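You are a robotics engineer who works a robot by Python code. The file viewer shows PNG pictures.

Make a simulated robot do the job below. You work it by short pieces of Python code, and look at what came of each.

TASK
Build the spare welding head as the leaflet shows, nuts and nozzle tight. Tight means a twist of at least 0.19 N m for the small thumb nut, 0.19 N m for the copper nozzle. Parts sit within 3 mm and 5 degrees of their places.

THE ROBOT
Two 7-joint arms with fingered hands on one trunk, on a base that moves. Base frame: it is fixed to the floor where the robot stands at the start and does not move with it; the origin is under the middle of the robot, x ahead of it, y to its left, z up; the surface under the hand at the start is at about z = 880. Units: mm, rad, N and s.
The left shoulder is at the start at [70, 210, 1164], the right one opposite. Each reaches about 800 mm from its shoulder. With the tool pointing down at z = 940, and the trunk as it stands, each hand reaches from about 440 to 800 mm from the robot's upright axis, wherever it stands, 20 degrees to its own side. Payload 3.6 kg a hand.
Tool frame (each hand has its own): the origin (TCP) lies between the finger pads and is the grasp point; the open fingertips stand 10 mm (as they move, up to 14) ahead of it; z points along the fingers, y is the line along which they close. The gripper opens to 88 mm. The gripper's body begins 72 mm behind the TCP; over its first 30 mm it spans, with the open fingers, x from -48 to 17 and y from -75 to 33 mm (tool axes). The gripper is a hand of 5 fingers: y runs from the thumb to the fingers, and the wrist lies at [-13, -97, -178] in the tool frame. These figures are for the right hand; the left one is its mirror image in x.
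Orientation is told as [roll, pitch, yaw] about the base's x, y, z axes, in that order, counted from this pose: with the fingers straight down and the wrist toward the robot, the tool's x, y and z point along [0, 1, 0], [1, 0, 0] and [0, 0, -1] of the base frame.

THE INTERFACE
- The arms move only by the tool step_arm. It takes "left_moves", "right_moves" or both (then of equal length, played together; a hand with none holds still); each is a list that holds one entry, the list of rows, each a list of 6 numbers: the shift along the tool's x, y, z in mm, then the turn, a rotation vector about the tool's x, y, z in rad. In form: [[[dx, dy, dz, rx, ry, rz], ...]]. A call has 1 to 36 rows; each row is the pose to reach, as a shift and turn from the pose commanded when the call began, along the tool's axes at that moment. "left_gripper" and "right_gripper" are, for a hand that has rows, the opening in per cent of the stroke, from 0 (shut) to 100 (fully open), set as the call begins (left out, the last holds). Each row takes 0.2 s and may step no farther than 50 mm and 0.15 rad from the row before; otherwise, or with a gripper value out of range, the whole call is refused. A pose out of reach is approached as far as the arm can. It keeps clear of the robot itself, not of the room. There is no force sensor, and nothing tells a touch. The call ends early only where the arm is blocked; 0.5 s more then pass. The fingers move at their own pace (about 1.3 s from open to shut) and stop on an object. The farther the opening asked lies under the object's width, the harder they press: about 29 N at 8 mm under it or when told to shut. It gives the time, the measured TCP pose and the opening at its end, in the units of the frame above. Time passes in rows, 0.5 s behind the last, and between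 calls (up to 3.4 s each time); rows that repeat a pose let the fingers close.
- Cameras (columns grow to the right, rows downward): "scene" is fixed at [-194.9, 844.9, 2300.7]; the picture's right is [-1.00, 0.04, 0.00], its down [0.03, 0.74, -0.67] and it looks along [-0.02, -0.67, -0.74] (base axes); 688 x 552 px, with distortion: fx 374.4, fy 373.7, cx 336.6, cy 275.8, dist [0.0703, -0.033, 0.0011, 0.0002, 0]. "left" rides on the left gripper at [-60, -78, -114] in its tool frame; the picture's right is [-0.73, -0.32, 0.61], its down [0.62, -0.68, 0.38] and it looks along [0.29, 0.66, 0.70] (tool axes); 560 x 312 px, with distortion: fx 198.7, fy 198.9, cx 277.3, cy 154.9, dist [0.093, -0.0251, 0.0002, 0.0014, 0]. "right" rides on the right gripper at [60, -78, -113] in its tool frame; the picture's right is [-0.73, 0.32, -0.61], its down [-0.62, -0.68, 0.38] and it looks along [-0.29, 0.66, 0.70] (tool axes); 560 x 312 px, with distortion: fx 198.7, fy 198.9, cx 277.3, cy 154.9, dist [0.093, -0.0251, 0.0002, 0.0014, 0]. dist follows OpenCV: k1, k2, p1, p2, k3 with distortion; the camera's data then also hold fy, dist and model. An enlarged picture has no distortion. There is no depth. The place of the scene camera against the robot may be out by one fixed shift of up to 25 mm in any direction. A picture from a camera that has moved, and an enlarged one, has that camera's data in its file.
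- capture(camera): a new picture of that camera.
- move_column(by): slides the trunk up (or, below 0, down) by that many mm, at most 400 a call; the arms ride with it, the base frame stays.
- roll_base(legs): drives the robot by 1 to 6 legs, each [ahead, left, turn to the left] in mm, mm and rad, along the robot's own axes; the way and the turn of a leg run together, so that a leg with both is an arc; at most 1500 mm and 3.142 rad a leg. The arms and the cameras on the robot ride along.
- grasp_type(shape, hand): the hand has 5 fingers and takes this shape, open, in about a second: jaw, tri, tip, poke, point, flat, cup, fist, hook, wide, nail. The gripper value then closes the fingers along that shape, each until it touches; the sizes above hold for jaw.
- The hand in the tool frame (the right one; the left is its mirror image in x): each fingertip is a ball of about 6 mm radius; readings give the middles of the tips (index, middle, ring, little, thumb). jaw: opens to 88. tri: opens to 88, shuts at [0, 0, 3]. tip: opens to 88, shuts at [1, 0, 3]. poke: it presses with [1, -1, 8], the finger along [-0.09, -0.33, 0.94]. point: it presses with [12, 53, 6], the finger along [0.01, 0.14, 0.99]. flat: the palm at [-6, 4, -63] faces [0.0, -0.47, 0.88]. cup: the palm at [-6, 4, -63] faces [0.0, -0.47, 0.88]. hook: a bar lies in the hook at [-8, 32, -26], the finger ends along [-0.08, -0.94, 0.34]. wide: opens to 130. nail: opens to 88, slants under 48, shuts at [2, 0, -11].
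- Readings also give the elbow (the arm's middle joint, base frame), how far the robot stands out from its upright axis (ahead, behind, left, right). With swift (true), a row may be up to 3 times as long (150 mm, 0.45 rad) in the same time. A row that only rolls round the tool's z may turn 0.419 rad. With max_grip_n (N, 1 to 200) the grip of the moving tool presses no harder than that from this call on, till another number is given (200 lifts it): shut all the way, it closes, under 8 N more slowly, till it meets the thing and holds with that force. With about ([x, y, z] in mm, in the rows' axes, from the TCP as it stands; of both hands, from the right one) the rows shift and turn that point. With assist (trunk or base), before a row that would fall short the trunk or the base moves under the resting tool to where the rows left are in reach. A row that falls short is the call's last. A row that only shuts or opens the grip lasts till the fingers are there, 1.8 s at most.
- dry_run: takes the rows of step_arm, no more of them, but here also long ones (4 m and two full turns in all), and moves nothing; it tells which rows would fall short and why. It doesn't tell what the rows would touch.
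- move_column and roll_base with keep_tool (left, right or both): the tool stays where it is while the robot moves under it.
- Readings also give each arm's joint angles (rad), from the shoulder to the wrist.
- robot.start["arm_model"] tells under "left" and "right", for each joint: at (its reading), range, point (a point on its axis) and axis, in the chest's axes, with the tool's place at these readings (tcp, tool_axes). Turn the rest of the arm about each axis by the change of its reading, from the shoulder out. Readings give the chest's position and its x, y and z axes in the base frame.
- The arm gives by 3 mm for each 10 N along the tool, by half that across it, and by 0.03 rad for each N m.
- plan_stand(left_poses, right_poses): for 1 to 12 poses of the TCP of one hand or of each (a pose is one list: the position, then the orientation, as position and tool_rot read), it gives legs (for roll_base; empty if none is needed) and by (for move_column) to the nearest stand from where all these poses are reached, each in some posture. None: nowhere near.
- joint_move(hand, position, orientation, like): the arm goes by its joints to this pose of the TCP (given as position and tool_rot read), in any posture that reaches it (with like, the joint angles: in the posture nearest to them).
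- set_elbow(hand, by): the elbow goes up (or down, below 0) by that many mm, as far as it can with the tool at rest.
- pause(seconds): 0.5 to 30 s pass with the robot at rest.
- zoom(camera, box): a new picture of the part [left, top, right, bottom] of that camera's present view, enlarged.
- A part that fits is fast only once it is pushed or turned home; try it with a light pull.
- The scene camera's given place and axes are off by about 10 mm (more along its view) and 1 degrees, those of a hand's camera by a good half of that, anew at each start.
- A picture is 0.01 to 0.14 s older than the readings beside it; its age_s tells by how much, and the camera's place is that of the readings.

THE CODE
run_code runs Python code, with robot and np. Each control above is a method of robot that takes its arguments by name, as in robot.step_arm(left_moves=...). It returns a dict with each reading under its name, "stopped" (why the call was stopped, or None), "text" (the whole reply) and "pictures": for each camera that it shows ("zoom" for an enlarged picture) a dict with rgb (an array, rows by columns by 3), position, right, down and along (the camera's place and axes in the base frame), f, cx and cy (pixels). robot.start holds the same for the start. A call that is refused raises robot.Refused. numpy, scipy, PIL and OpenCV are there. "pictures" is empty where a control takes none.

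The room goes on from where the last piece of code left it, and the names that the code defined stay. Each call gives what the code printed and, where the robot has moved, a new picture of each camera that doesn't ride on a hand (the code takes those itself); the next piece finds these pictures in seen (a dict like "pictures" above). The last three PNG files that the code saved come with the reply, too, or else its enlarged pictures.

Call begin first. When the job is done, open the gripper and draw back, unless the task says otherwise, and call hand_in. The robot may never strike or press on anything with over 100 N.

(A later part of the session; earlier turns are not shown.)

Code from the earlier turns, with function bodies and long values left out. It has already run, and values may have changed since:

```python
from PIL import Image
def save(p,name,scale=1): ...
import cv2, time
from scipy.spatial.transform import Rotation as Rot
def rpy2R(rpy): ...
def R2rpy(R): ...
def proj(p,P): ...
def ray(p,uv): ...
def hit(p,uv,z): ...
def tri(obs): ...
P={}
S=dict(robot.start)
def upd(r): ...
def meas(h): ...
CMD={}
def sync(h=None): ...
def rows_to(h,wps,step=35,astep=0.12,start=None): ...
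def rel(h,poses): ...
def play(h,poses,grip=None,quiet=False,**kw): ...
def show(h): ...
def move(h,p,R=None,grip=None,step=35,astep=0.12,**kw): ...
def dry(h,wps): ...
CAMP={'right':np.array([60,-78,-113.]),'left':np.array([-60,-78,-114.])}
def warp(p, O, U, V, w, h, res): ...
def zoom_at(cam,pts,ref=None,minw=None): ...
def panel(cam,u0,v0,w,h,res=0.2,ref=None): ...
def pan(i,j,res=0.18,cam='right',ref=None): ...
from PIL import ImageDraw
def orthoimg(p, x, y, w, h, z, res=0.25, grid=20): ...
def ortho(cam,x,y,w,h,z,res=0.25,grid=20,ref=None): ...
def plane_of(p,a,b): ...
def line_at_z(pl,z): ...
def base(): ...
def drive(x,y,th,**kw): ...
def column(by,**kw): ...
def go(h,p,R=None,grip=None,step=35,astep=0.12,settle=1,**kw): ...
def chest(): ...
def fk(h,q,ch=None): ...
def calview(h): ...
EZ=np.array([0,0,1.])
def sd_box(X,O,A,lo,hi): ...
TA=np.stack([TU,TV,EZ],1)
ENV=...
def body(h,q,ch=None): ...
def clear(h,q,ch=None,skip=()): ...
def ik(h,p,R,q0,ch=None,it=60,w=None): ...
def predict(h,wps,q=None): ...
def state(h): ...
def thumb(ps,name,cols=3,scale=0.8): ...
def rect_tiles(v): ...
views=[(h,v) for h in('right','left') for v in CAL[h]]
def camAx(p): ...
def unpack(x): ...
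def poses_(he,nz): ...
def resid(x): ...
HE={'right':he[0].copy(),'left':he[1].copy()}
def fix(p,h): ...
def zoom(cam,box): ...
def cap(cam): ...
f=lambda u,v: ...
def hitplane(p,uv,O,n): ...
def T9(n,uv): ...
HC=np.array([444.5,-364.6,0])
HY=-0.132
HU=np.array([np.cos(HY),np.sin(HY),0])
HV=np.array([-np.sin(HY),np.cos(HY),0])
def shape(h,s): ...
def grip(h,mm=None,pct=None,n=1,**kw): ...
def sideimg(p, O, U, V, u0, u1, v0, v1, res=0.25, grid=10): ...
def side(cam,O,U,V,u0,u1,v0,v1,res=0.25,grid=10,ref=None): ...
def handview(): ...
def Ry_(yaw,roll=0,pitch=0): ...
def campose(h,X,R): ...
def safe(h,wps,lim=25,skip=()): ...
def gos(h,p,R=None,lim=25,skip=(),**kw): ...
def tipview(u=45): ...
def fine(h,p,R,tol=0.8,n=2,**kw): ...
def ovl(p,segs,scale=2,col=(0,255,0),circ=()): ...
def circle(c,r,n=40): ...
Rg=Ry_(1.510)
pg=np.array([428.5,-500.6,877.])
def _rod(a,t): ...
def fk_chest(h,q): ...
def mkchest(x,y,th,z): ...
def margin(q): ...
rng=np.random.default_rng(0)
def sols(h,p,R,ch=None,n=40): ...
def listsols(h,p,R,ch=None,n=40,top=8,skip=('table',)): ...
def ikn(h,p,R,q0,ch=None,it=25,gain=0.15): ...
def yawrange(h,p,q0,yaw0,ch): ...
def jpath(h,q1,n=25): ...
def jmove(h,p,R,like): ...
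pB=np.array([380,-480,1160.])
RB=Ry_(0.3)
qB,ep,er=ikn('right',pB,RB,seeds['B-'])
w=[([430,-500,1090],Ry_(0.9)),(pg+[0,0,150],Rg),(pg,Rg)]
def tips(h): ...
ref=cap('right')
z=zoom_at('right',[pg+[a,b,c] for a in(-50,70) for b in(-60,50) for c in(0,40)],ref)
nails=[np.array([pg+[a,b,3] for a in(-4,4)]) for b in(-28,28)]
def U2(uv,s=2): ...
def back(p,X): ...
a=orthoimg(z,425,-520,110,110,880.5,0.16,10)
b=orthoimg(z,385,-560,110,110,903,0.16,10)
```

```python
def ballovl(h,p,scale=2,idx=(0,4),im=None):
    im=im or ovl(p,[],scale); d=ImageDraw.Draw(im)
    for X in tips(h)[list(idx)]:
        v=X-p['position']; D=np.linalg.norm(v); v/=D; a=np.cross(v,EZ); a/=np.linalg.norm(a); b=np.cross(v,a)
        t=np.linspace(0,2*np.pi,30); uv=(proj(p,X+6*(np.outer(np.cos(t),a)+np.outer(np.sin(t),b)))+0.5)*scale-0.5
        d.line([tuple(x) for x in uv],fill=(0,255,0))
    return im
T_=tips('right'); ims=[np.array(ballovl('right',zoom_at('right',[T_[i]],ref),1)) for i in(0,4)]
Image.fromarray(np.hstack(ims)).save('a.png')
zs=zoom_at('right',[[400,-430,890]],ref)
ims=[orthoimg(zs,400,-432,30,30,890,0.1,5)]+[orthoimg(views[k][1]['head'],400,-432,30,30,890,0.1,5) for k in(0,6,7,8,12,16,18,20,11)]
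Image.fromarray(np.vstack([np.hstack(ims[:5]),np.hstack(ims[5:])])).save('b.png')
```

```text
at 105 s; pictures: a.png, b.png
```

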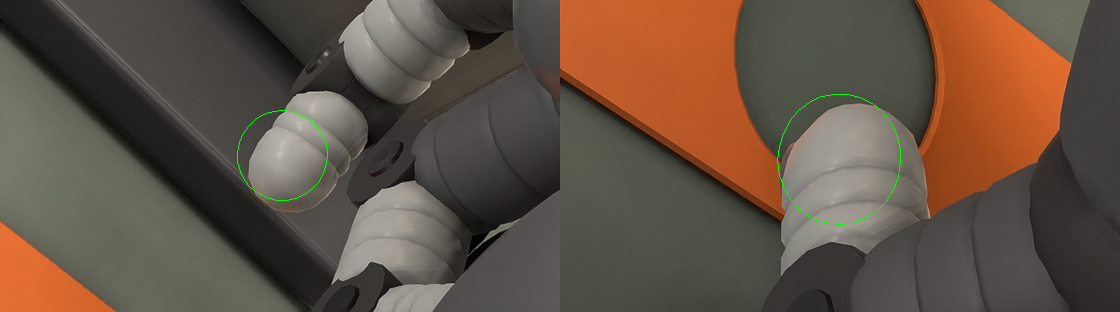

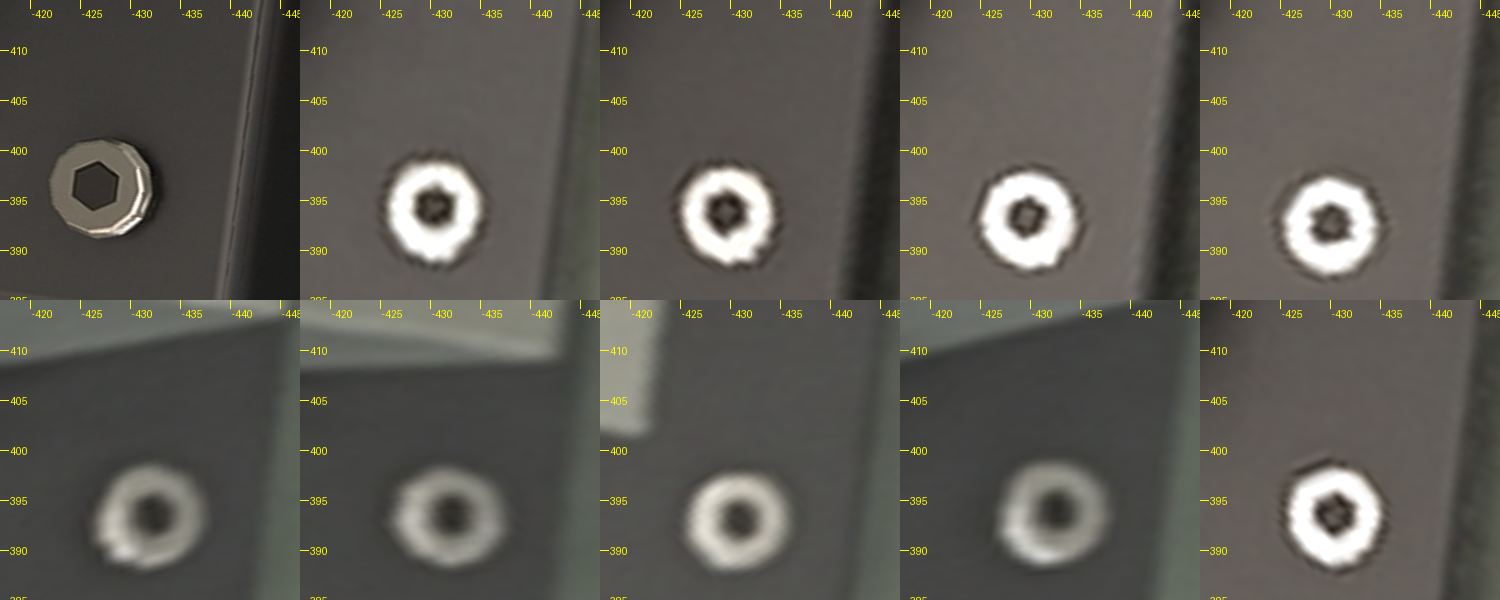

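```python
def gasket_holes(p,cands,z,rad):
    out=[]
    for c,r in zip(cands,rad):
        w=2*r+9; res=0.1
        im=np.array(orthoimg(p,c[0],c[1],w,w,z,res,0)).astype(np.float32)
        s=(im[...,0]-im[...,1])/(im[...,0]+im[...,1]+1); m=(s<0.17).astype(np.uint8)
        n,lab,st,ce=cv2.connectedComponentsWithStats(m); k=lab[lab.shape[0]//2,lab.shape[1]//2]
        ok=k>0 and 0.6<st[k,4]*res*res/(np.pi*r*r)<1.15 and st[k,0]>0 and st[k,1]>0 and st[k,0]+st[k,2]<m.shape[1] and st[k,1]+st[k,3]<m.shape[0]
        out.append(np.array([c[0]+w/2-ce[k][1]*res,c[1]+w/2-ce[k][0]*res,z]) if ok else None)
    return out
G1=[(486.5,-505.5),(444.6,-503),(402.7,-500.6)]
GV=[]
def gview(h):
    ref=cap(h); z=zoom_at(h,[[x,y,881] for x in(390,500) for y in(-475,-532)],ref)
    hs=gasket_holes(z,G1,881,[3.75,18,3.75]); GV.append((h,z,hs)); print('  ',[None if a is None else a[:2].round(1) for a in hs])
go('right',pg+[0,0,185],Rg)
for yaw,off,pit in [(1.6,(75,-35),0),(1.2,(90,-10),0),(0.7,(70,-40),0.15),(0.1,(80,-20),0),(-0.4,(70,-30),-0.2),(-0.9,(80,-30),0),(-1.3,(60,-40),0),(-1.5,(90,-20),-0.1)]:
    R=Ry_(yaw,0,pit); t=np.array([445,-503,881.])-R@np.array([off[0],off[1],185])
    if not safe('right',[(t,R)],25): continue
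    r=go('right',t,R,settle=2)
    if r['stopped']: break
    gview('right')
state('right')
thumb([g[1] for g in GV],'a.png',4,0.6)
```

```text
right t 106.4 pos [ 428.5 -501.6 1061.4] rpy [ 0.001 -0.002  1.509] open 48.4 err [ 0.  -1.  -0.6] [ 0.002  0.001 -0.001]
NOT SAFE {'q': array([ 1.99,  0.49, -2.34,  0.86,  2.86, -1.41, -1.65]), 'miss': np.float64(9.2), 'table': (191, 'fing'), 'cab': (94, 'upper'), 'wall': (366, 'fore'), 'leaf': (154, 'fing'), 'head': (55, 'fing')}
right t 107.9 pos [ 534.9 -524.9 1066.9] rpy [ 0.001 -0.003  1.201] open 48.4 err [2.4 1.4 0.9] [ 0.003 -0.     0.001]
   [array([ 486.1, -506.6]), array([ 444.2, -504.1]), array([ 402.4, -501.6])]
right t 109.6 pos [ 542.8 -513.3 1057.6] rpy [0.    0.148 0.7  ] open 48.4 err [ 1.3 -0.1 -0.3] [ 0.001 -0.002 -0.   ]
   [array([ 487.5, -504.8]), array([ 445.6, -502.2]), array([ 403.7, -499.6])]
right t 111.4 pos [ 474.  -580.6 1066.8] rpy [0.005 0.002 0.102] open 48.4 err [1.1 0.  0.8] [0.005 0.002 0.002]
   [array([ 486.9, -505.5]), array([ 445. , -502.9]), array([ 403.2, -500.4])]
right t 113.0 pos [ 412.9 -566.1 1067.5] rpy [ 0.001 -0.202 -0.402] open 48.4 err [ 1.9 -1.5 -0.8] [ 0.    -0.002 -0.002]
   [array([ 486.2, -505.5]), array([ 444.2, -502.9]), array([ 402.2, -500.4])]
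right t 114.5 pos [ 400.  -577.9 1067. ] rpy [-0.002 -0.002 -0.902] open 48.4 err [-1.  -1.7  1. ] [-0.003  0.    -0.002]
   [array([ 486.2, -505.9]), array([ 444.4, -503.3]), array([ 402.6, -500.8])]
right t 116.1 pos [ 400.4 -558.4 1065.4] rpy [ 0.005  0.003 -1.274] open 48.4 err [ 2.5 -0.8 -0.6] [ 0.004 -0.004  0.026]
   [array([ 485.6, -505.2]), array([ 443.8, -502.7]), array([ 402. , -500.2])]
NOT SAFE {'q': array([ 2.53,  0.51, -2.57,  2.06,  1.68, -1.41,  2.47]), 'miss': np.float64(30.8), 'table': (184, 'fing'), 'cab': (137, 'upper'), 'wall': (488, 'cam'), 'leaf': (259, 'fing'), 'head': (93, 'palm')}
right q [2.489, 0.749, -2.546, 1.916, 1.499, -1.424, 2.053] elbow [115.9, -605.0, 1344.1] {'table': (195, 'fing'), 'cab': (124, 'upper'), 'wall': (485, 'cam'), 'leaf': (254, 'fing'), 'head': (137, 'palm')}
at 116 s; pictures: scene, a.png
```

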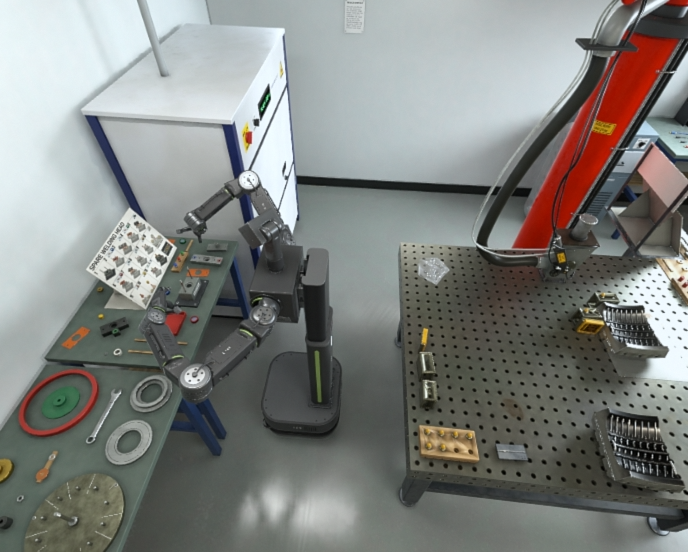

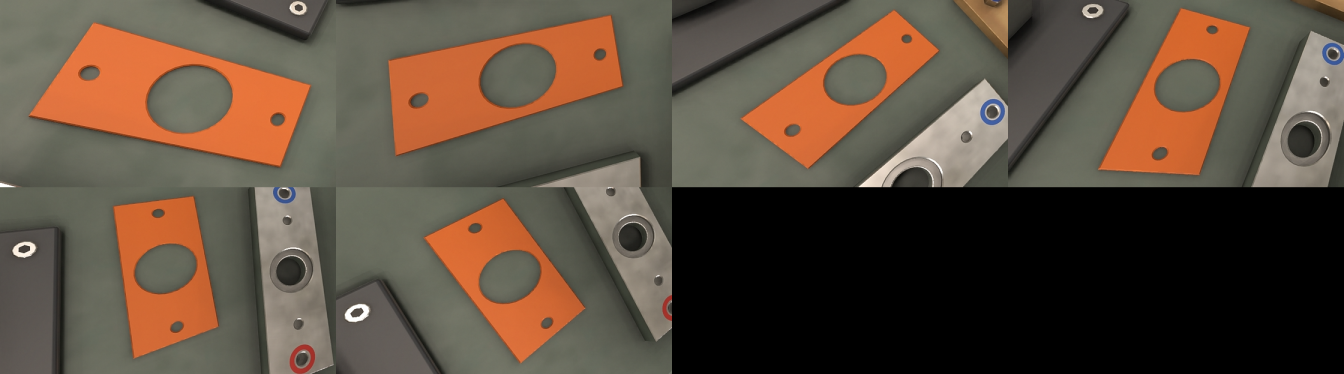

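```python
HE['right'][:3]+=np.array([-0.73,-0.62,-0.29])*1.0
sync('right')
pg=np.array([429.6,-500.8,877.7])
w=[([430,-520,1080],Ry_(0.0)),([430,-505,1080],Ry_(0.9)),(pg+[0,0,150],Rg),(pg+[0,0,40],Rg)]
assert safe('right',w,20)
play('right',rows_to('right',w))
fine('right',pg+[0,0,22],Rg,tol=0.7)
go('right',pg+[0,0,6],Rg,step=6,settle=2); print(tips('right')[[0,4]])
ref=cap('right'); z=zoom_at('right',[pg+[a,b,c] for a in(-15,15) for b in(-62,35) for c in(0,25)],ref); save(z,'a.png',2)
z=zoom_at('left',[pg+[a,b,c] for a in(-50,70) for b in(-62,35) for c in(0,45)]); save(z,'b.png',2)
```

```text
right t 122.6 pos [ 430.9 -501.8  914.9] rpy [ 0.001 -0.003  1.509] open 48.4 err [ 1.3 -1.  -2.8] [ 0.003  0.001 -0.001]
right at [ 429.9 -500.6  899.8] off [0.3 0.2 0.1] [ 0.001  0.001 -0.003] open 48.4
right t 125.1 pos [ 430.3 -499.4  886.1] rpy [ 0.001 -0.003  1.507] open 48.4 err [0.7 1.4 2.4] [ 0.003  0.001 -0.003]
[[ 432.491 -468.409  896.793]
 [ 427.989 -531.052  897.605]]
at 125 s; pictures: scene, a.png, b.png
```

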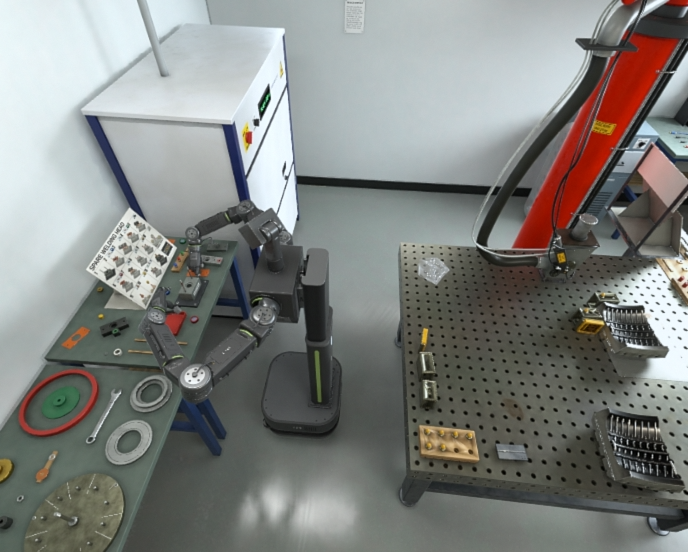

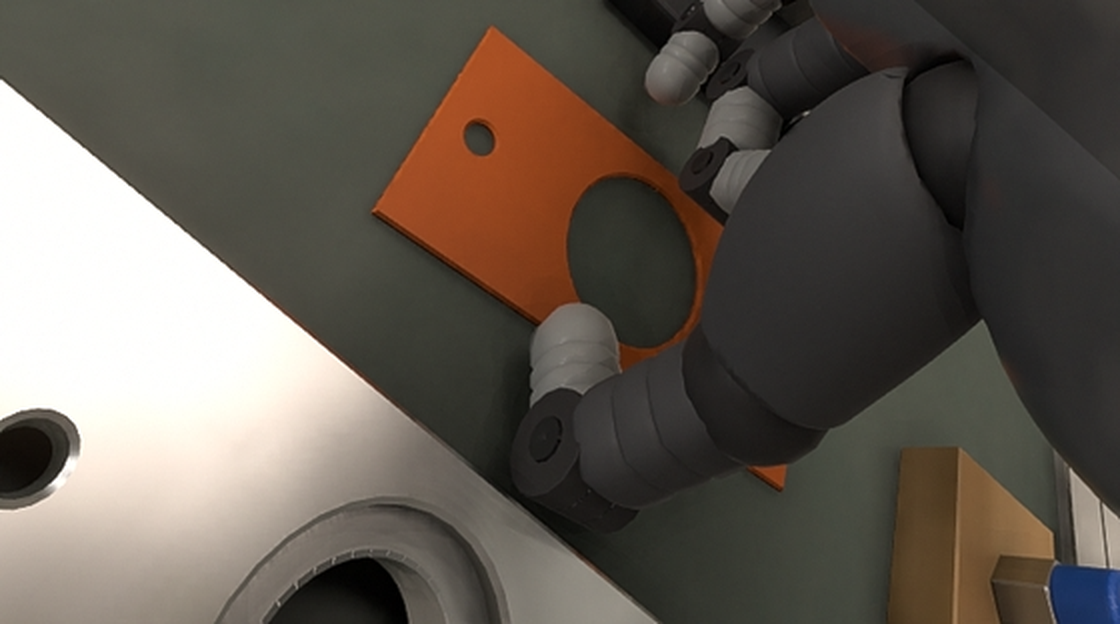

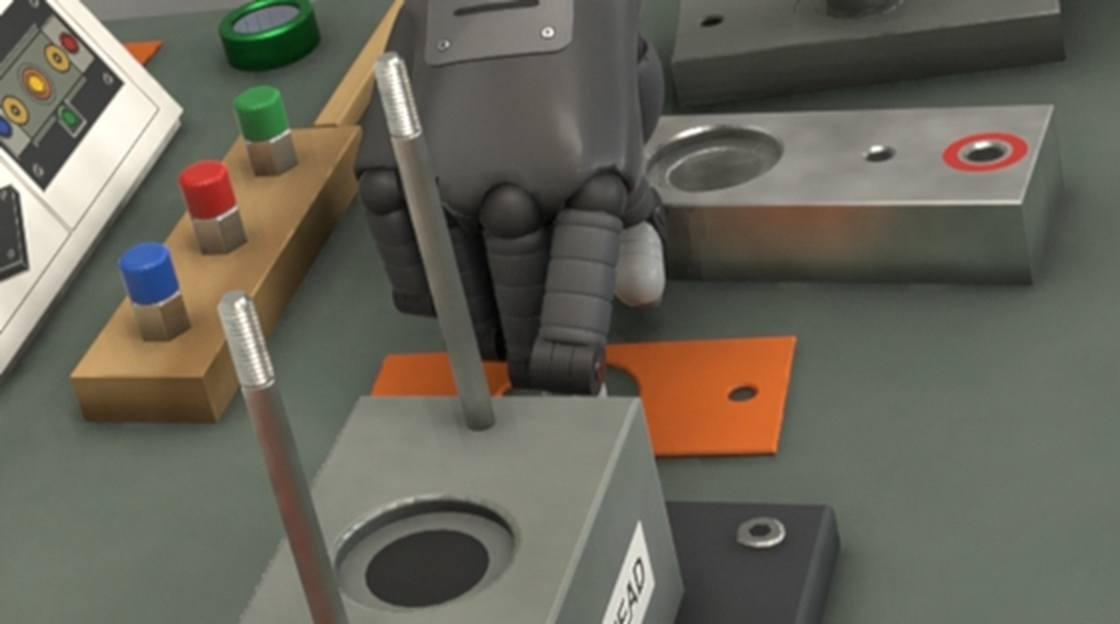

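```python
c=CMD['right'][0].copy(); c[1]-=1.0
for zc in (880,877,875,873,871):
    c[2]=zc; go('right',c,Rg,step=4,settle=2,quiet=True); m,M=meas('right')
    print(zc,m,(m-c).round(1),np.array(S['right_tool_rot']),np.array(S['right_fingertips'])[[0,4]].tolist(),tips('right')[[0,4],2].round(1))
    if m[2]-zc>3.4: break
z=zoom_at('right',[pg+[a,b,c_] for a in(-15,15) for b in(-42,35) for c_ in(0,15)]); save(z,'a.png',2)
```

```text
880 [ 427.9 -500.5  882.6] [-1.7  1.3  2.6] [ 0.001 -0.003  1.507] [[-0.2, 31.1, -10.6], [0.3, -31.7, -11.6]] [893.3 894.1]
877 [ 428.3 -501.2  878. ] [-1.3  0.6  1. ] [ 0.001 -0.003  1.509] [[-0.2, 31.1, -10.6], [0.3, -31.7, -11.6]] [888.7 889.5]
875 [ 427.8 -501.3  877.1] [-1.8  0.5  2.1] [ 0.001 -0.001  1.509] [[-0.2, 31.1, -10.6], [0.3, -31.7, -11.6]] [887.7 888.7]
873 [ 427.  -501.1  877.1] [-2.6  0.7  4.1] [-0.002  0.001  1.509] [[-0.2, 31.1, -10.6], [-0.3, -30.6, -10.5]] [887.7 887.6]
at 128 s; pictures: scene, a.png
```

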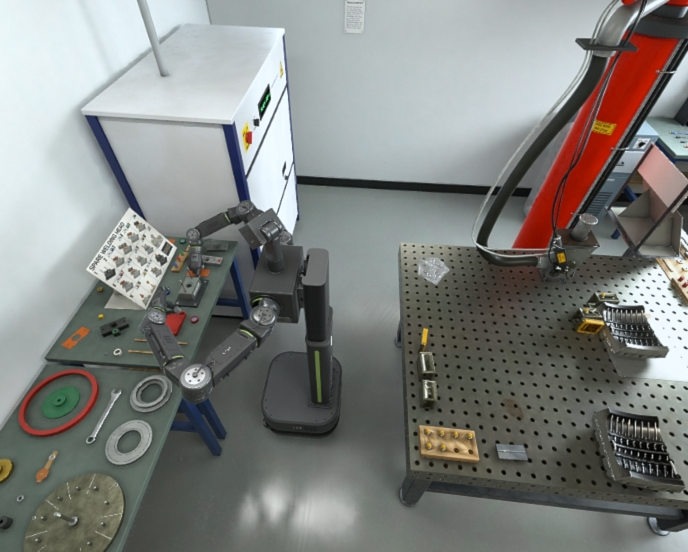

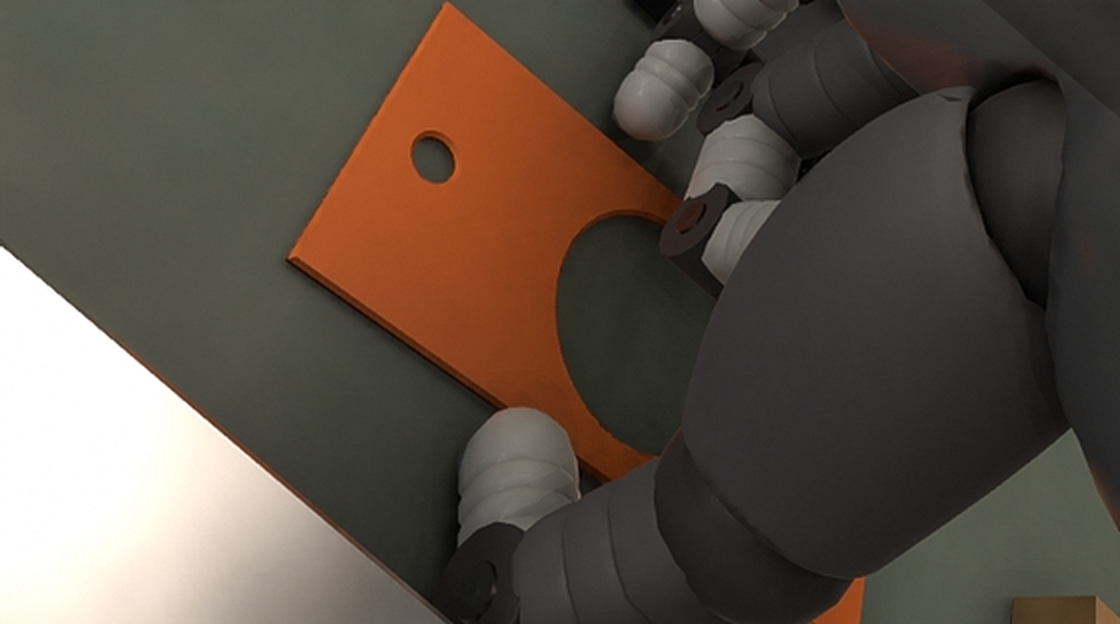

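```python
grip('right',pct=0,n=6,max_grip_n=5); show('right')
z=zoom_at('right',[pg+[a,b,c_] for a in(-15,15) for b in(-42,35) for c_ in(0,15)]); save(z,'a.png',2)
c=CMD['right'][0].copy(); go('right',c+[0,0,32],Rg,step=8,settle=2); print(np.array(S['right_fingertips'])[[0,4]])
m=meas('right')[0]
z=zoom_at('right',[m+[a,b,c_] for a in(-35,15) for b in(-42,35) for c_ in(-10,15)]); save(z,'b.png',2)
z=zoom_at('left',[m+[a,b,c] for a in(-50,70) for b in(-62,35) for c in(-20,25)]); save(z,'c.png',2)
```

```text
right opening 41.6 [[0.8, 28.0, -9.8], [-7.3, -3.4, -47.5], [0.3, -27.3, -10.9]]
right t 129.7 pos [ 428.2 -502.   876.3] rpy [-0.002 -0.005  1.507] open 41.6 err [-1.4 -0.2  3.3] [ 0.005 -0.002 -0.003]
right t 131.6 pos [ 428.9 -500.7  906.1] rpy [-0.001 -0.005  1.507] open 6.8 err [-0.7  1.1  1.1] [ 0.005 -0.001 -0.003]
[[  3.3   6.  -10.1]
 [  2.4 -11.9 -11.3]]
at 132 s; pictures: scene, a.png, b.png, c.png
```

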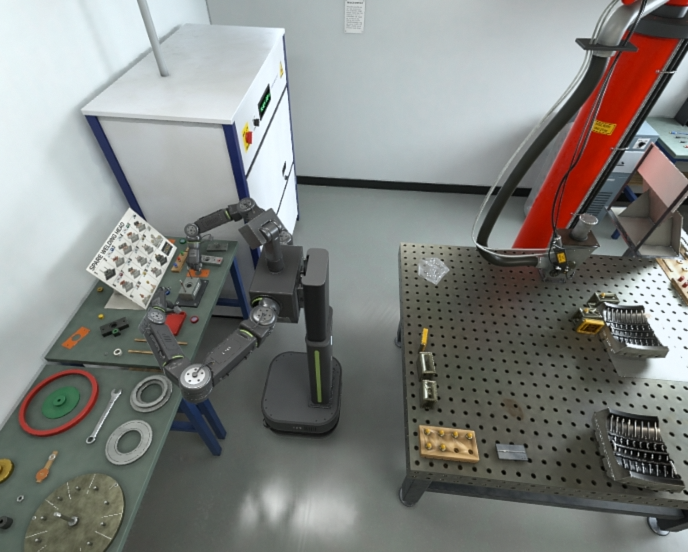

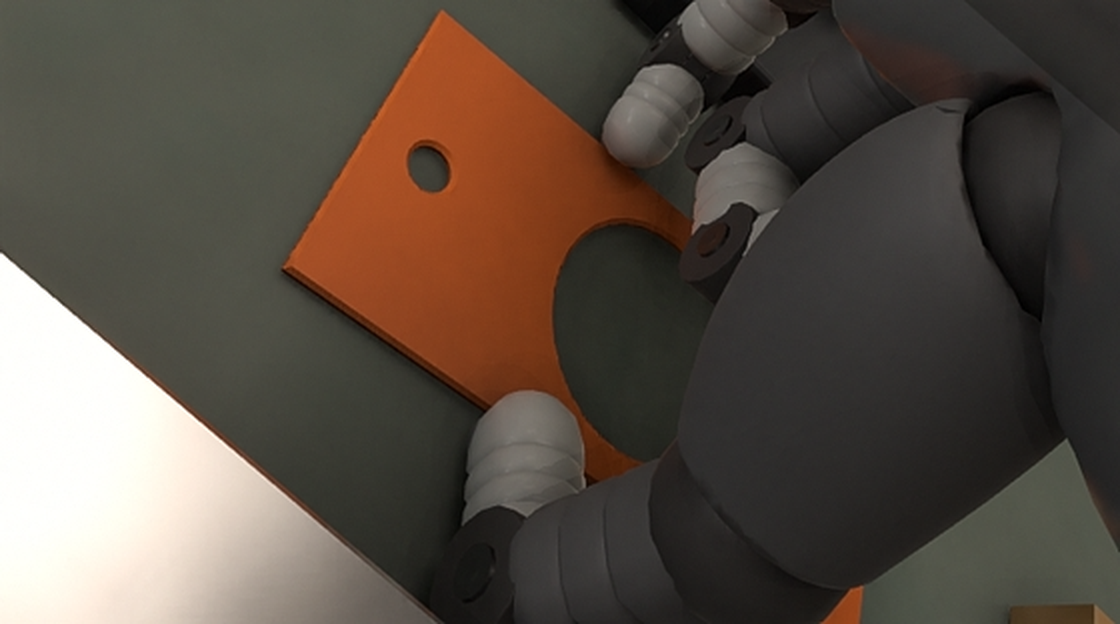

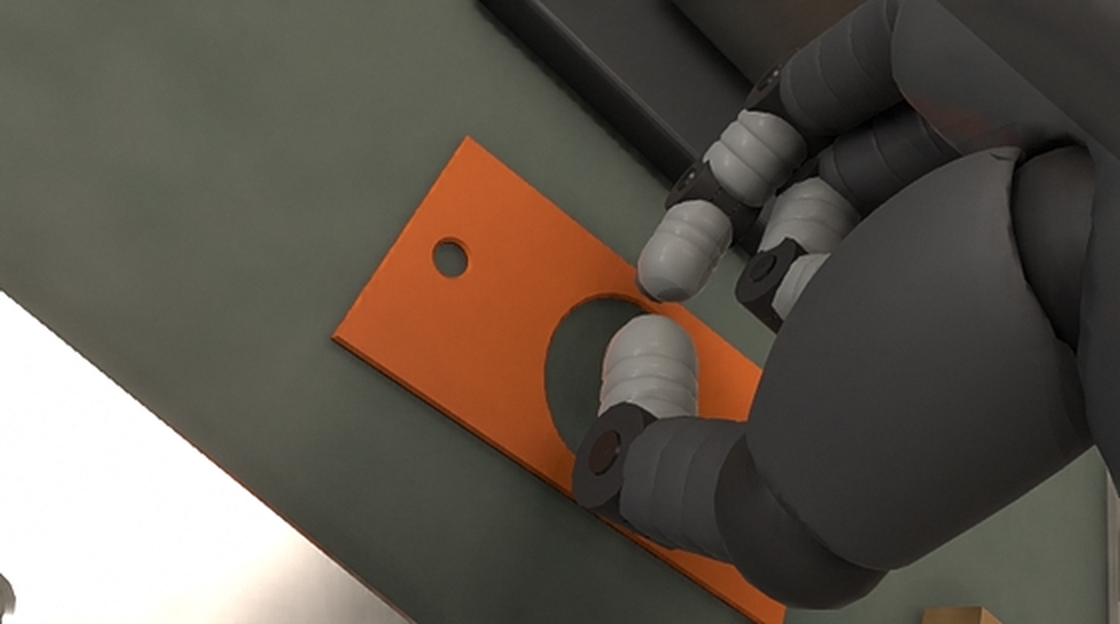

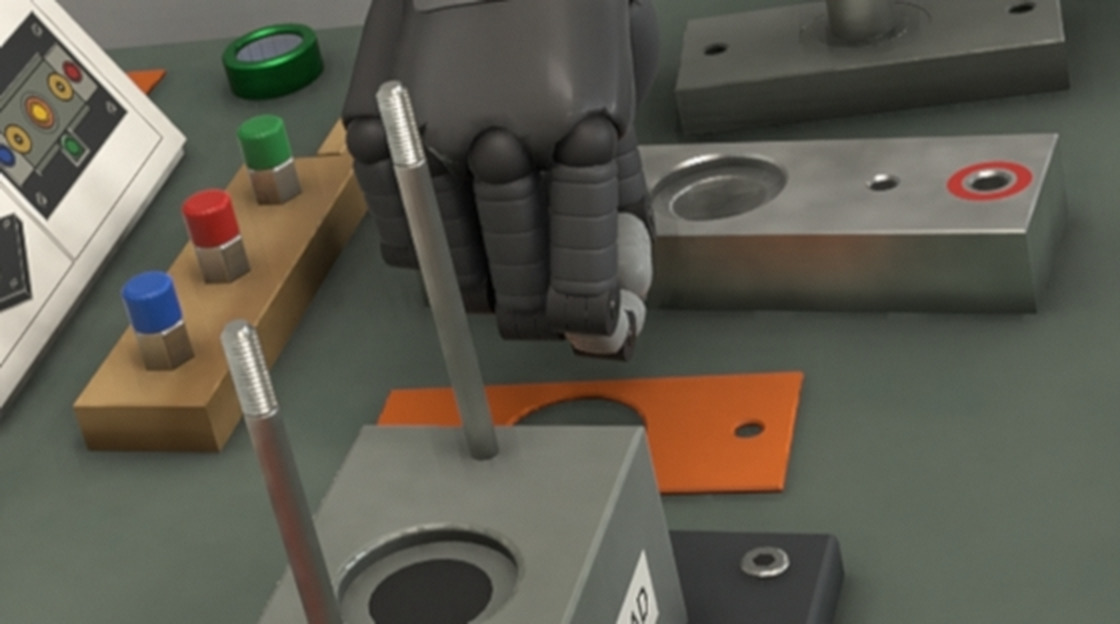

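```python
def fullbody(h,q,ch=None):
    b=body(h,q,ch); p,R,_,_=fk(h,q,ch); sx=1 if h=='right' else -1
    for x,y,z in [(0,45,0),(-25,45,0),(0,50,-30),(-30,45,-25),(0,-48,0),(0,-48,-25),(0,0,-5)]:
        b.append(('tips',p+R@np.array([sx*x,y,z]),14))
    return b
def fullclear(h,q,ch=None,other=True,qo=None):
    b=fullbody(h,q,ch); X=np.array([x[1] for x in b]); r=np.array([x[2] for x in b]); res={}
    for k,e in ENV.items(): res[k]=float((sd_box(X,*e)-r).min())
    if other:
        o='left' if h=='right' else 'right'; bo=fullbody(o,S[o+'_joint angles'] if qo is None else qo,ch)
        Xo=np.array([x[1] for x in bo]); ro=np.array([x[2] for x in bo])
        res['arm']=float((np.linalg.norm(X[:,None]-Xo[None],axis=2)-r[:,None]-ro[None]).min())
    c,C=ch or chest(); m=np.array([x[0]!='upper' for x in b])
    res['torso']=float((sd_box(X[m],c,C,[-40,-140,-170],[160,140,90])-r[m]).min())
    res['headcam']=float((np.linalg.norm(X-(c+C@np.array([110,0,330])),axis=1)-r-120).min())
    return res
CAMR={}
for h in('left','right'):
    p=cap(h); t,R=meas(h); CAMP[h]=R.T@(p['position']-t); CAMR[h]=R.T@camAx(p)
def findwatch(h,target,campos,n=150,qo=None,lim=35,spread=15):
    target=np.array(target,float); q0=np.array(S[h+'_joint angles']); best=[]
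    for i in range(n):
        cp=np.array(campos,float)+rng.normal(0,spread,3)*[1,1,0.5]
        u=rng.uniform(350,490); v=rng.uniform(70,240)
        if h=='right': u=555-u
        d=CAMR[h]@np.array([(u-277)/198.7,(v-155)/198.7,1]); d/=np.linalg.norm(d)
        D=target-cp; D/=np.linalg.norm(D)
        R=Rot.from_rotvec(D*rng.uniform(-np.pi,np.pi)).as_matrix()@Rot.align_vectors([D],[d])[0].as_matrix()
        if R[2,2]>0.5: continue
        t=cp-R@CAMP[h]; q,ep,er=ik(h,t,R,q0,it=30)
        if ep>1 or er>0.01: continue
        c=fullclear(h,q,qo=qo); mc=min(c.values())
        if mc<lim: continue
        best.append((min(margin(q),0.3)*4+min(mc,70)/70-0.25*np.linalg.norm(q-q0),t,R,q,c))
    best.sort(key=lambda a:-a[0]); return best
def pathclear(h,wps,qo=None):
    q=np.array(S[h+'_joint angles']); worst={}; me=0
    for p,R in rows_to(h,wps,30,0.1):
        q,ep,er=ik(h,p,R,q); me=max(me,ep+er*200)
        for k,v in fullclear(h,q,qo=qo).items(): worst[k]=round(min(worst.get(k,1e9),v))
    return worst,round(me,1)
def watch(h,target,campos,via=(),lim=30,do=True,**kw):
    bs=findwatch(h,target,campos,**kw); print(len(bs),'candidates')
    for sc,t,R,q,c in bs[:8]:
        for w in ([*via,(t,R)],[*via,(np.r_[t[:2],max(t[2]+60,1110)],R),(t,R)]):
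            wc,me=pathclear(h,w)
            if min(wc.values())>=lim and me<2:
                print(t.round(),R2rpy(R).round(2),q.round(2),wc)
                if do:
                    ps=rows_to(h,w); r=play(h,ps+[ps[-1]]*2)
                return t,R
    print('no path'); return None
ENV['tray']=(np.array([520,-200,0.]),TA,[-95,-75,880],[95,75,905])
ENV['parts']=(np.array([470,-630,0.]),TA,[-160,-130,880],[140,90,925])
print(watch('left',[429,-502,885],[230,-450,960],do=False,n=300))
```

```text
0 candidates
no path
None
at 132 s; pictures: none, as the robot has not moved
```

```python
print(fullclear('left',S['left_joint angles']))
for cp in ([230,-400,980],[250,-380,1000],[280,-400,1020],[220,-330,1000],[300,-420,1060]):
    bs=findwatch('left',[429,-502,885],cp,n=300,lim=-100); print(cp,len(bs))
    for b in bs[:2]: print('   ',round(b[0],2),b[1].round(),R2rpy(b[2]).round(2),b[3].round(2),{k:round(v) for k,v in b[4].items() if v<60})
```

```text
{'table': 215.75529137817125, 'cab': 634.1711582091721, 'wall': 519.5966025327295, 'leaf': 303.0461854038865, 'head': 183.52831718610037, 'tray': 201.90429110335307, 'parts': 425.07297001681104, 'arm': 310.61518690709244, 'torso': 189.95126375177233, 'headcam': 219.4013738098081}
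[230, -400, 980] 205
    0.02 [ 323. -466. 1037.] [ 1.29 -0.45 -1.81] [ 1.61 -0.17 -1.99  1.9   2.85  1.33 -2.18] {'arm': 51, 'torso': 55}
    -0.05 [ 362. -415. 1035.] [ 0.93 -0.93 -1.33] [ 1.05  0.03 -1.65  1.91  2.44  1.37 -2.13] {'head': 37}
[250, -380, 1000] 180
    0.47 [ 260. -508.  950.] [ 1.1   0.8  -2.73] [ 1.85 -0.34 -2.02  1.7   0.77 -0.56 -0.68] {'parts': 58}
    0.04 [ 270. -513.  947.] [ 1.22  1.   -2.46] [ 1.62 -0.4  -1.92  1.64  0.65 -1.01 -0.81] {'table': 48, 'parts': 47, 'torso': 52}
[280, -400, 1020] 103
    0.24 [ 248. -504.  933.] [0.7  1.07 3.13] [ 1.67 -0.4  -1.89  1.62  1.03 -0.95 -1.28] {'parts': 59, 'torso': 60}
    0.0 [ 276. -516.  943.] [ 0.82  0.86 -2.96] [ 1.85 -0.4  -1.99  1.51  1.32 -0.6  -1.24] {'table': 52, 'parts': 39, 'arm': 58}
[220, -330, 1000] 234
    0.92 [ 283. -445.  963.] [ 1.16  0.54 -2.24] [ 1.82 -0.2  -2.    1.94  0.49 -0.9  -0.04] {'torso': 53}
    0.41 [ 284. -448. 1010.] [ 1.28  0.34 -2.  ] [ 1.9  -0.24 -1.96  2.    0.37 -1.1   0.31] {'torso': 30}
[300, -420, 1060] 56
    1.11 [ 288. -485.  981.] [0.72 0.71 3.13] [ 1.8  -0.21 -1.83  1.54  1.73 -0.73 -1.75] {}
    -0.01 [ 266. -482.  938.] [0.16 0.81 2.55] [ 1.55 -0.4  -1.68  1.35  1.45 -1.31 -1.93] {'parts': 46}
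at 132 s; pictures: none, as the robot has not moved
```

```python
def ft(h): return np.array(S[h+'_fingertips'])[[0,4]].tolist()
def touch(h,c,R,z0,zmin,dz=1.0,thr=1.6,base_err=None,verbose=True):
    c=np.array(c,float); errs=[]; 
    for zc in np.arange(z0,zmin-1e-6,-dz):
        c[2]=zc; go(h,c,R,step=4,settle=1,quiet=True); m,M=meas(h); errs.append(m[2]-zc)
        if verbose: print('  z %.1f'%zc,m,(m-c).round(1))
        b=base_err if base_err is not None else (np.mean(errs[:2]))
        if len(errs)>2 and errs[-1]-b>thr: break
    return c
grip('right',49,n=3,max_grip_n=200)
z=zoom_at('right',[[x,y,881] for x in(390,470) for y in(-475,-532)]); print(gasket_holes(z,G1,880.7,[3.75,18,3.75]))
fine('right',[429.6,-501.5,888],Rg,tol=0.7)
c=touch('right',[429.6,-501.5,0],Rg,882,874,1.5,1.2)
def tipzoom(h,name=None,s=2,w=32):
    p,R=meas(h); z=zoom_at(h,[p+R@np.array([a,b,c_]) for a in(-12,12) for b in(-w,w) for c_ in(-15,0)])
    if name: save(z,name,s)
    return z
z1=tipzoom('right')
grip('right',pct=0,n=5,max_grip_n=8); show('right'); z2=tipzoom('right')
zs=[z1,z2]
for i in range(2):
    c=c+[0,0,2]; go('right',c,Rg,step=1,settle=2); print(ft('right')); zs.append(tipzoom('right'))
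thumb(zs,'a.png',2,1.3)
```

```text
right opening 49.3 [[-0.1, 30.3, -9.6], [-7.3, -2.5, -39.0], [0.1, -30.1, -10.5]]
[None, None, None]
right at [ 430.  -500.5  888.6] off [0.4 1.  0.6] [-0.002  0.003 -0.004] open 49.3
  z 882.0 [ 430.9 -500.7  883.2] [1.3 0.8 1.2]
  z 880.5 [ 429.9 -499.5  881.6] [0.3 2.  1.1]
  z 879.0 [ 430.9 -501.8  880.4] [ 1.3 -0.3  1.4]
  z 877.5 [ 430.6 -501.7  878.6] [ 1.  -0.2  1.1]
  z 876.0 [ 430.1 -501.4  877.2] [0.5 0.1 1.2]
  z 874.5 [ 430.2 -501.   877. ] [0.6 0.5 2.5]
right opening 41.9 [[0.1, 26.6, -9.4], [-8.0, -2.8, -46.5], [0.7, -26.7, -10.8]]
right t 141.0 pos [ 431.  -499.9  876.1] rpy [0.003 0.002 1.506] open 41.9 err [1.4 1.6 1.6] [-0.002  0.003 -0.004]
right t 141.9 pos [ 432.8 -499.8  877.6] rpy [0.003 0.002 1.506] open 41.9 err [3.2 1.7 1.1] [-0.002  0.003 -0.004]
[[0.0, 28.7, -10.9], [0.7, -26.7, -10.8]]
right t 142.8 pos [ 430.6 -500.8  879.2] rpy [0.003 0.002 1.506] open 41.9 err [1.  0.7 0.7] [-0.002  0.003 -0.004]
[[0.0, 28.7, -10.9], [0.7, -26.7, -10.8]]
at 143 s; pictures: scene, a.png
```

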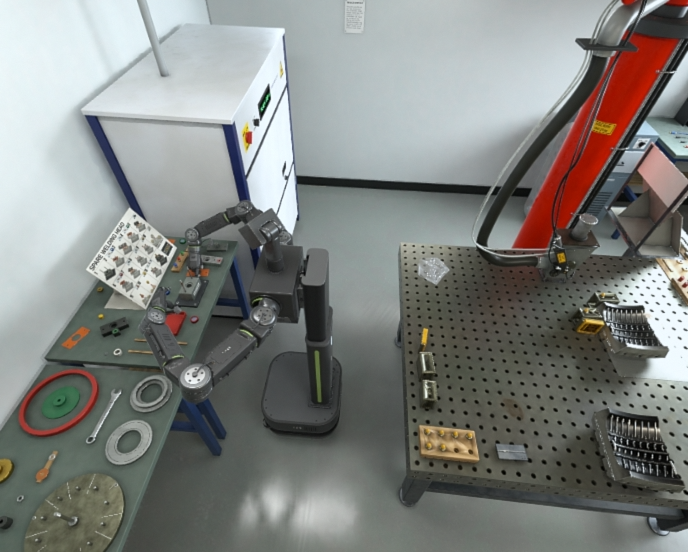

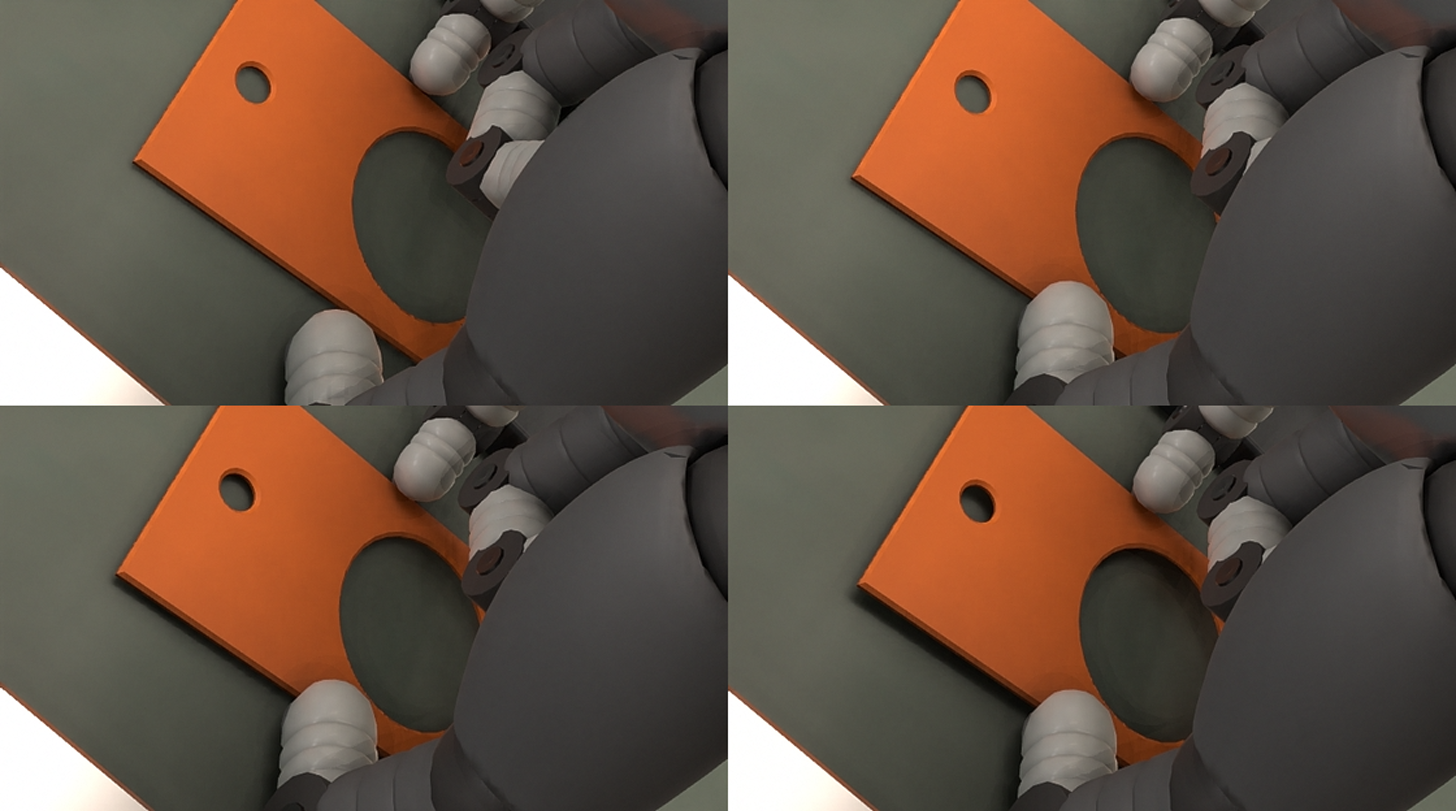

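```python
c=c+[0,0,10]; go('right',c,Rg,step=2,settle=2); z1=tipzoom('right')
c=c+[0,0,30]; go('right',c,Rg,step=5,settle=2); z2=tipzoom('right'); print(ft('right'))
m=meas('right')[0]
z3=zoom_at('left',[m+[a,b,c_] for a in(-50,70) for b in(-40,35) for c_ in(-20,25)])
thumb([z1,z2,z3],'a.png',2,1.3)
```

```text
right t 144.5 pos [ 430.7 -500.1  888.9] rpy [0.003 0.002 1.506] open 41.9 err [1.1 1.4 0.4] [-0.002  0.003 -0.004]
right t 146.3 pos [ 431.1 -500.5  918.8] rpy [0.003 0.002 1.506] open 41.9 err [1.5 1.  0.3] [-0.002  0.003 -0.004]
[[0.0, 28.7, -10.9], [0.7, -26.7, -10.8]]
at 146 s; pictures: scene, a.png
```

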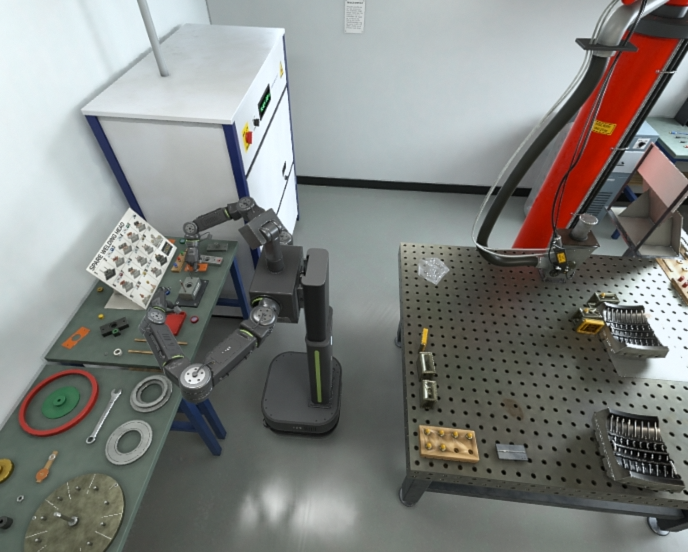

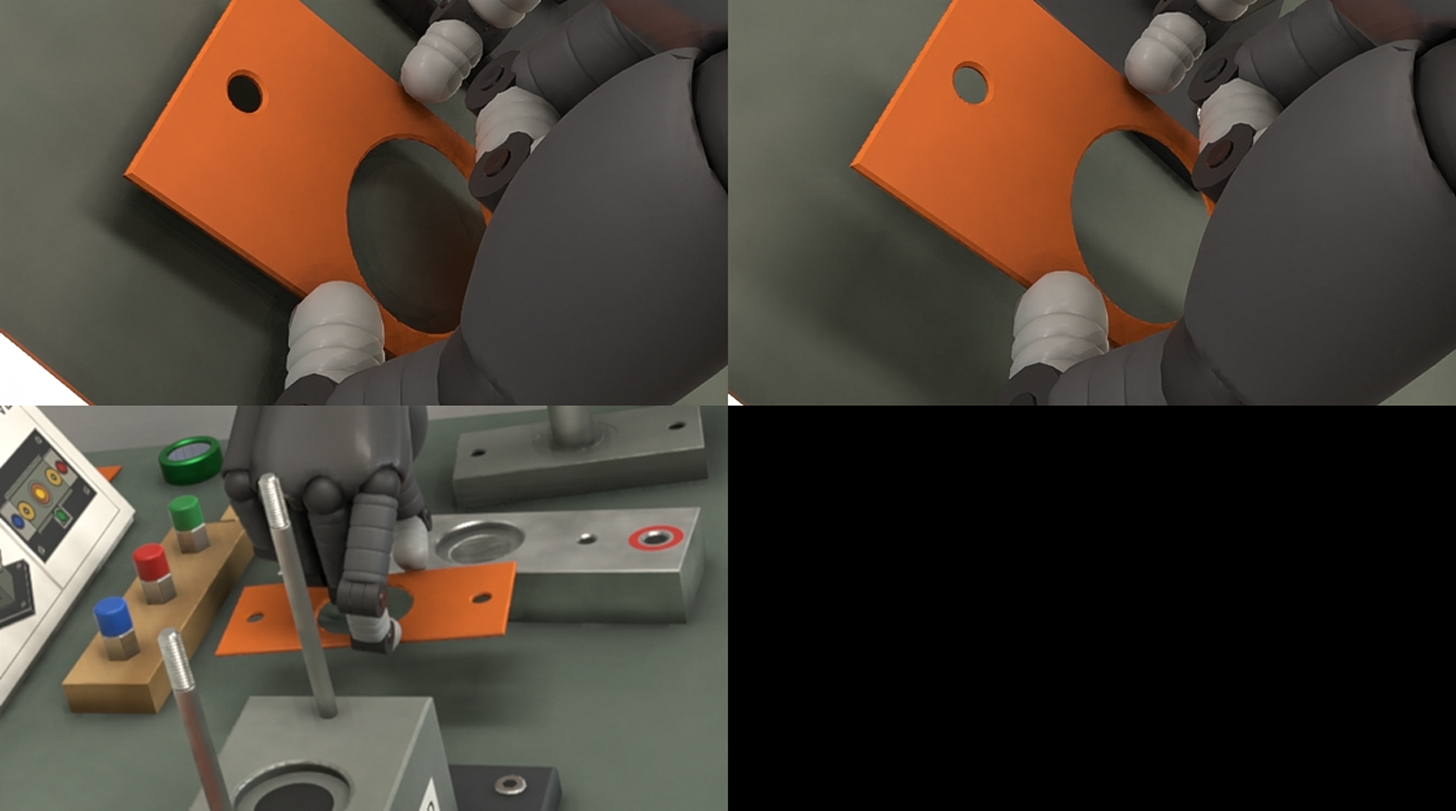

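```python
RH=Ry_(HY); tp=HC+15*HV
w=[([430,-500,1050],Rg,12),([430,-480,1055],Ry_(0.7),12),(tp+[0,0,1055],RH,12),(tp+[0,0,1040],RH,8)]
assert safe('right',w,10,skip=('parts','head'))
ps=rows_to('right',w,astep=0.08); play('right',ps+[ps[-1]]*2); state('right')
def headzoom(h,z0=985,z1=1050,v=60,u=28,ref=None): return zoom_at(h,[HC+HU*a+HV*b+EZ*c for a in(-u,u) for b in(-v,v) for c in(z0,z1)],ref)
zr=headzoom('right',1010,1045); zl=headzoom('left',1000,1045)
save(zr,'a.png',2); save(zl,'b.png',2)
```

```text
right t 154.9 pos [ 448.5 -348.8 1039.9] rpy [-0.004  0.003 -0.14 ] open 0.0 err [ 2.   0.9 -0.1] [-0.004  0.004 -0.008]
right q [2.204, 0.6, -2.166, 1.993, 1.285, -1.042, 1.482] elbow [180.7, -572.1, 1312.1] {'table': (170, 'fing'), 'cab': (150, 'upper'), 'wall': (454, 'fing'), 'leaf': (195, 'fing'), 'head': (22, 'fing'), 'tray': (167, 'fing'), 'parts': (204, 'fing')}
at 155 s; pictures: scene, a.png, b.png
```

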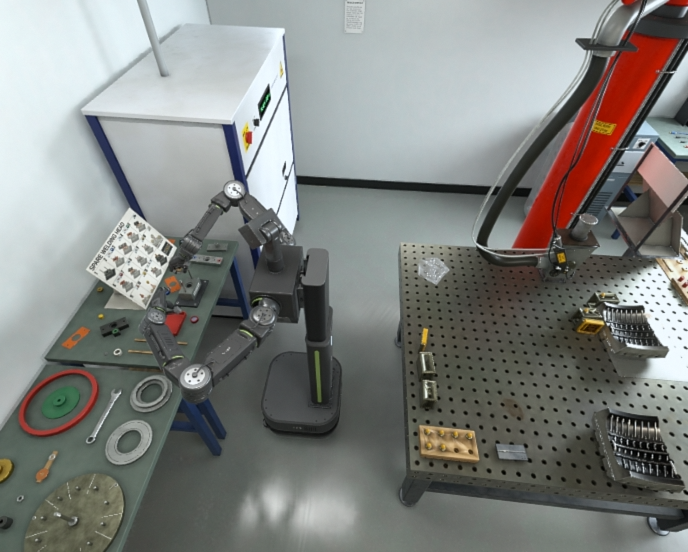

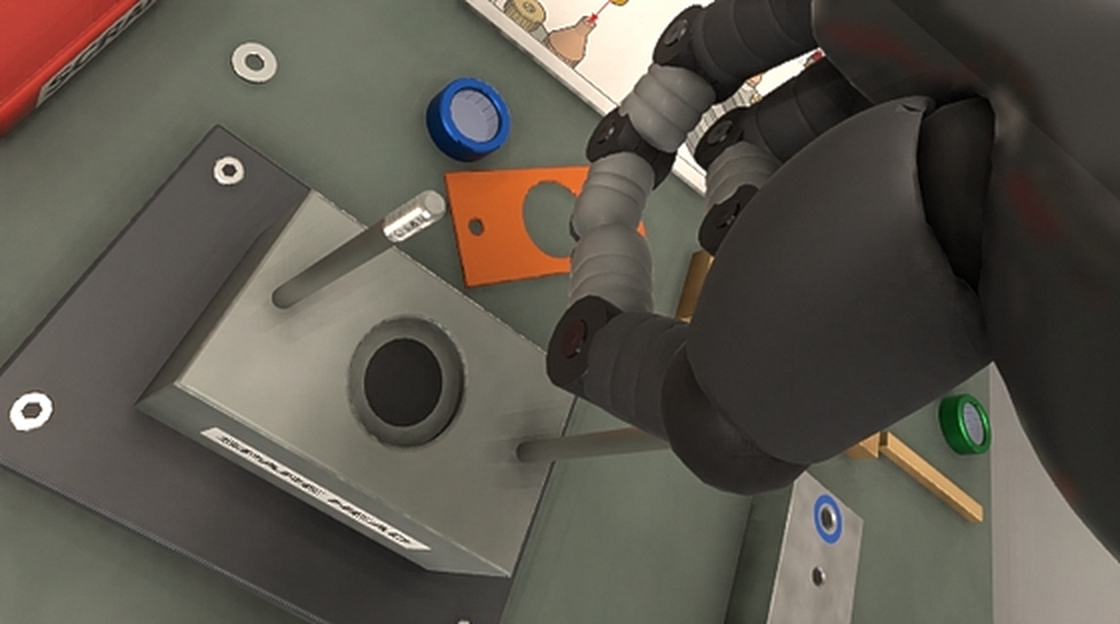

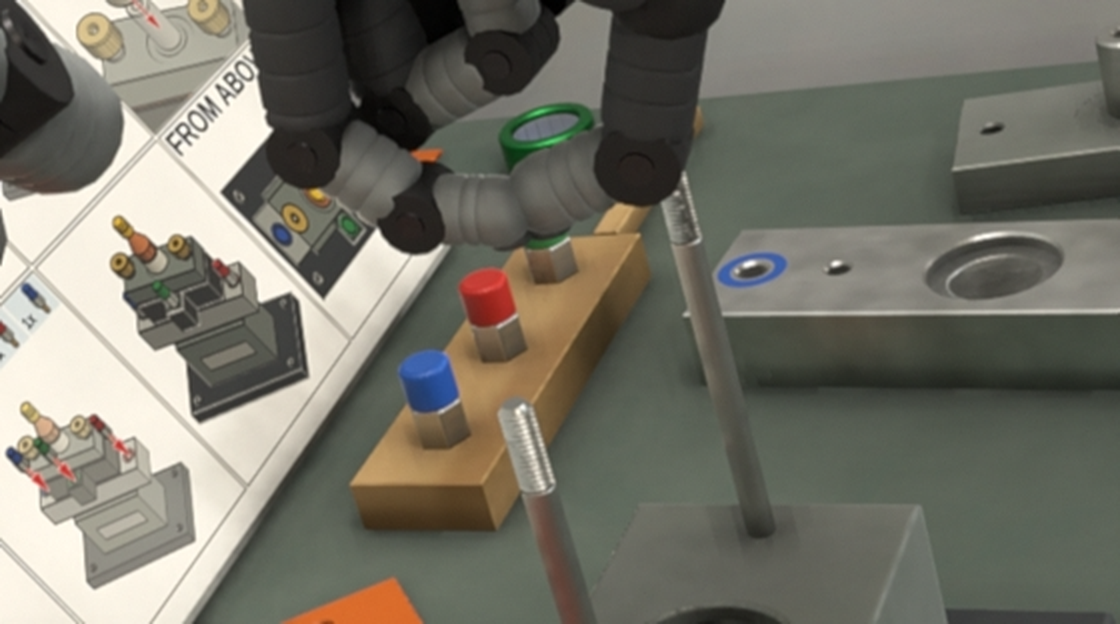

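```python
HP=[zr,zl]
go('right',tp+[0,0,1075],RH)
grip('right',49,n=1,max_grip_n=200)
R=Ry_(0.0,0,-0.1); gos('right',[570,-470,1070],R,settle=2,skip=('parts',))
ref=cap('right'); im,z=ortho('right',555,-400,230,130,881,0.2,10,ref); im.save('a.png'); P['g1c']=z
```

```text
right t 155.8 pos [ 449.4 -348.1 1074.9] rpy [-0.004  0.003 -0.14 ] open 0.0 err [ 2.9  1.6 -0.1] [-0.004  0.004 -0.008]
right opening 49.7 [[0.5, 30.2, -9.6], [-6.4, -3.2, -40.1], [0.1, -30.8, -9.9]]
right t 159.5 pos [ 572.1 -467.8 1071.5] rpy [-0.003 -0.1   -0.002] open 49.4 err [2.1 2.2 1.5] [-0.003  0.    -0.002]
at 160 s; pictures: scene, a.png
```

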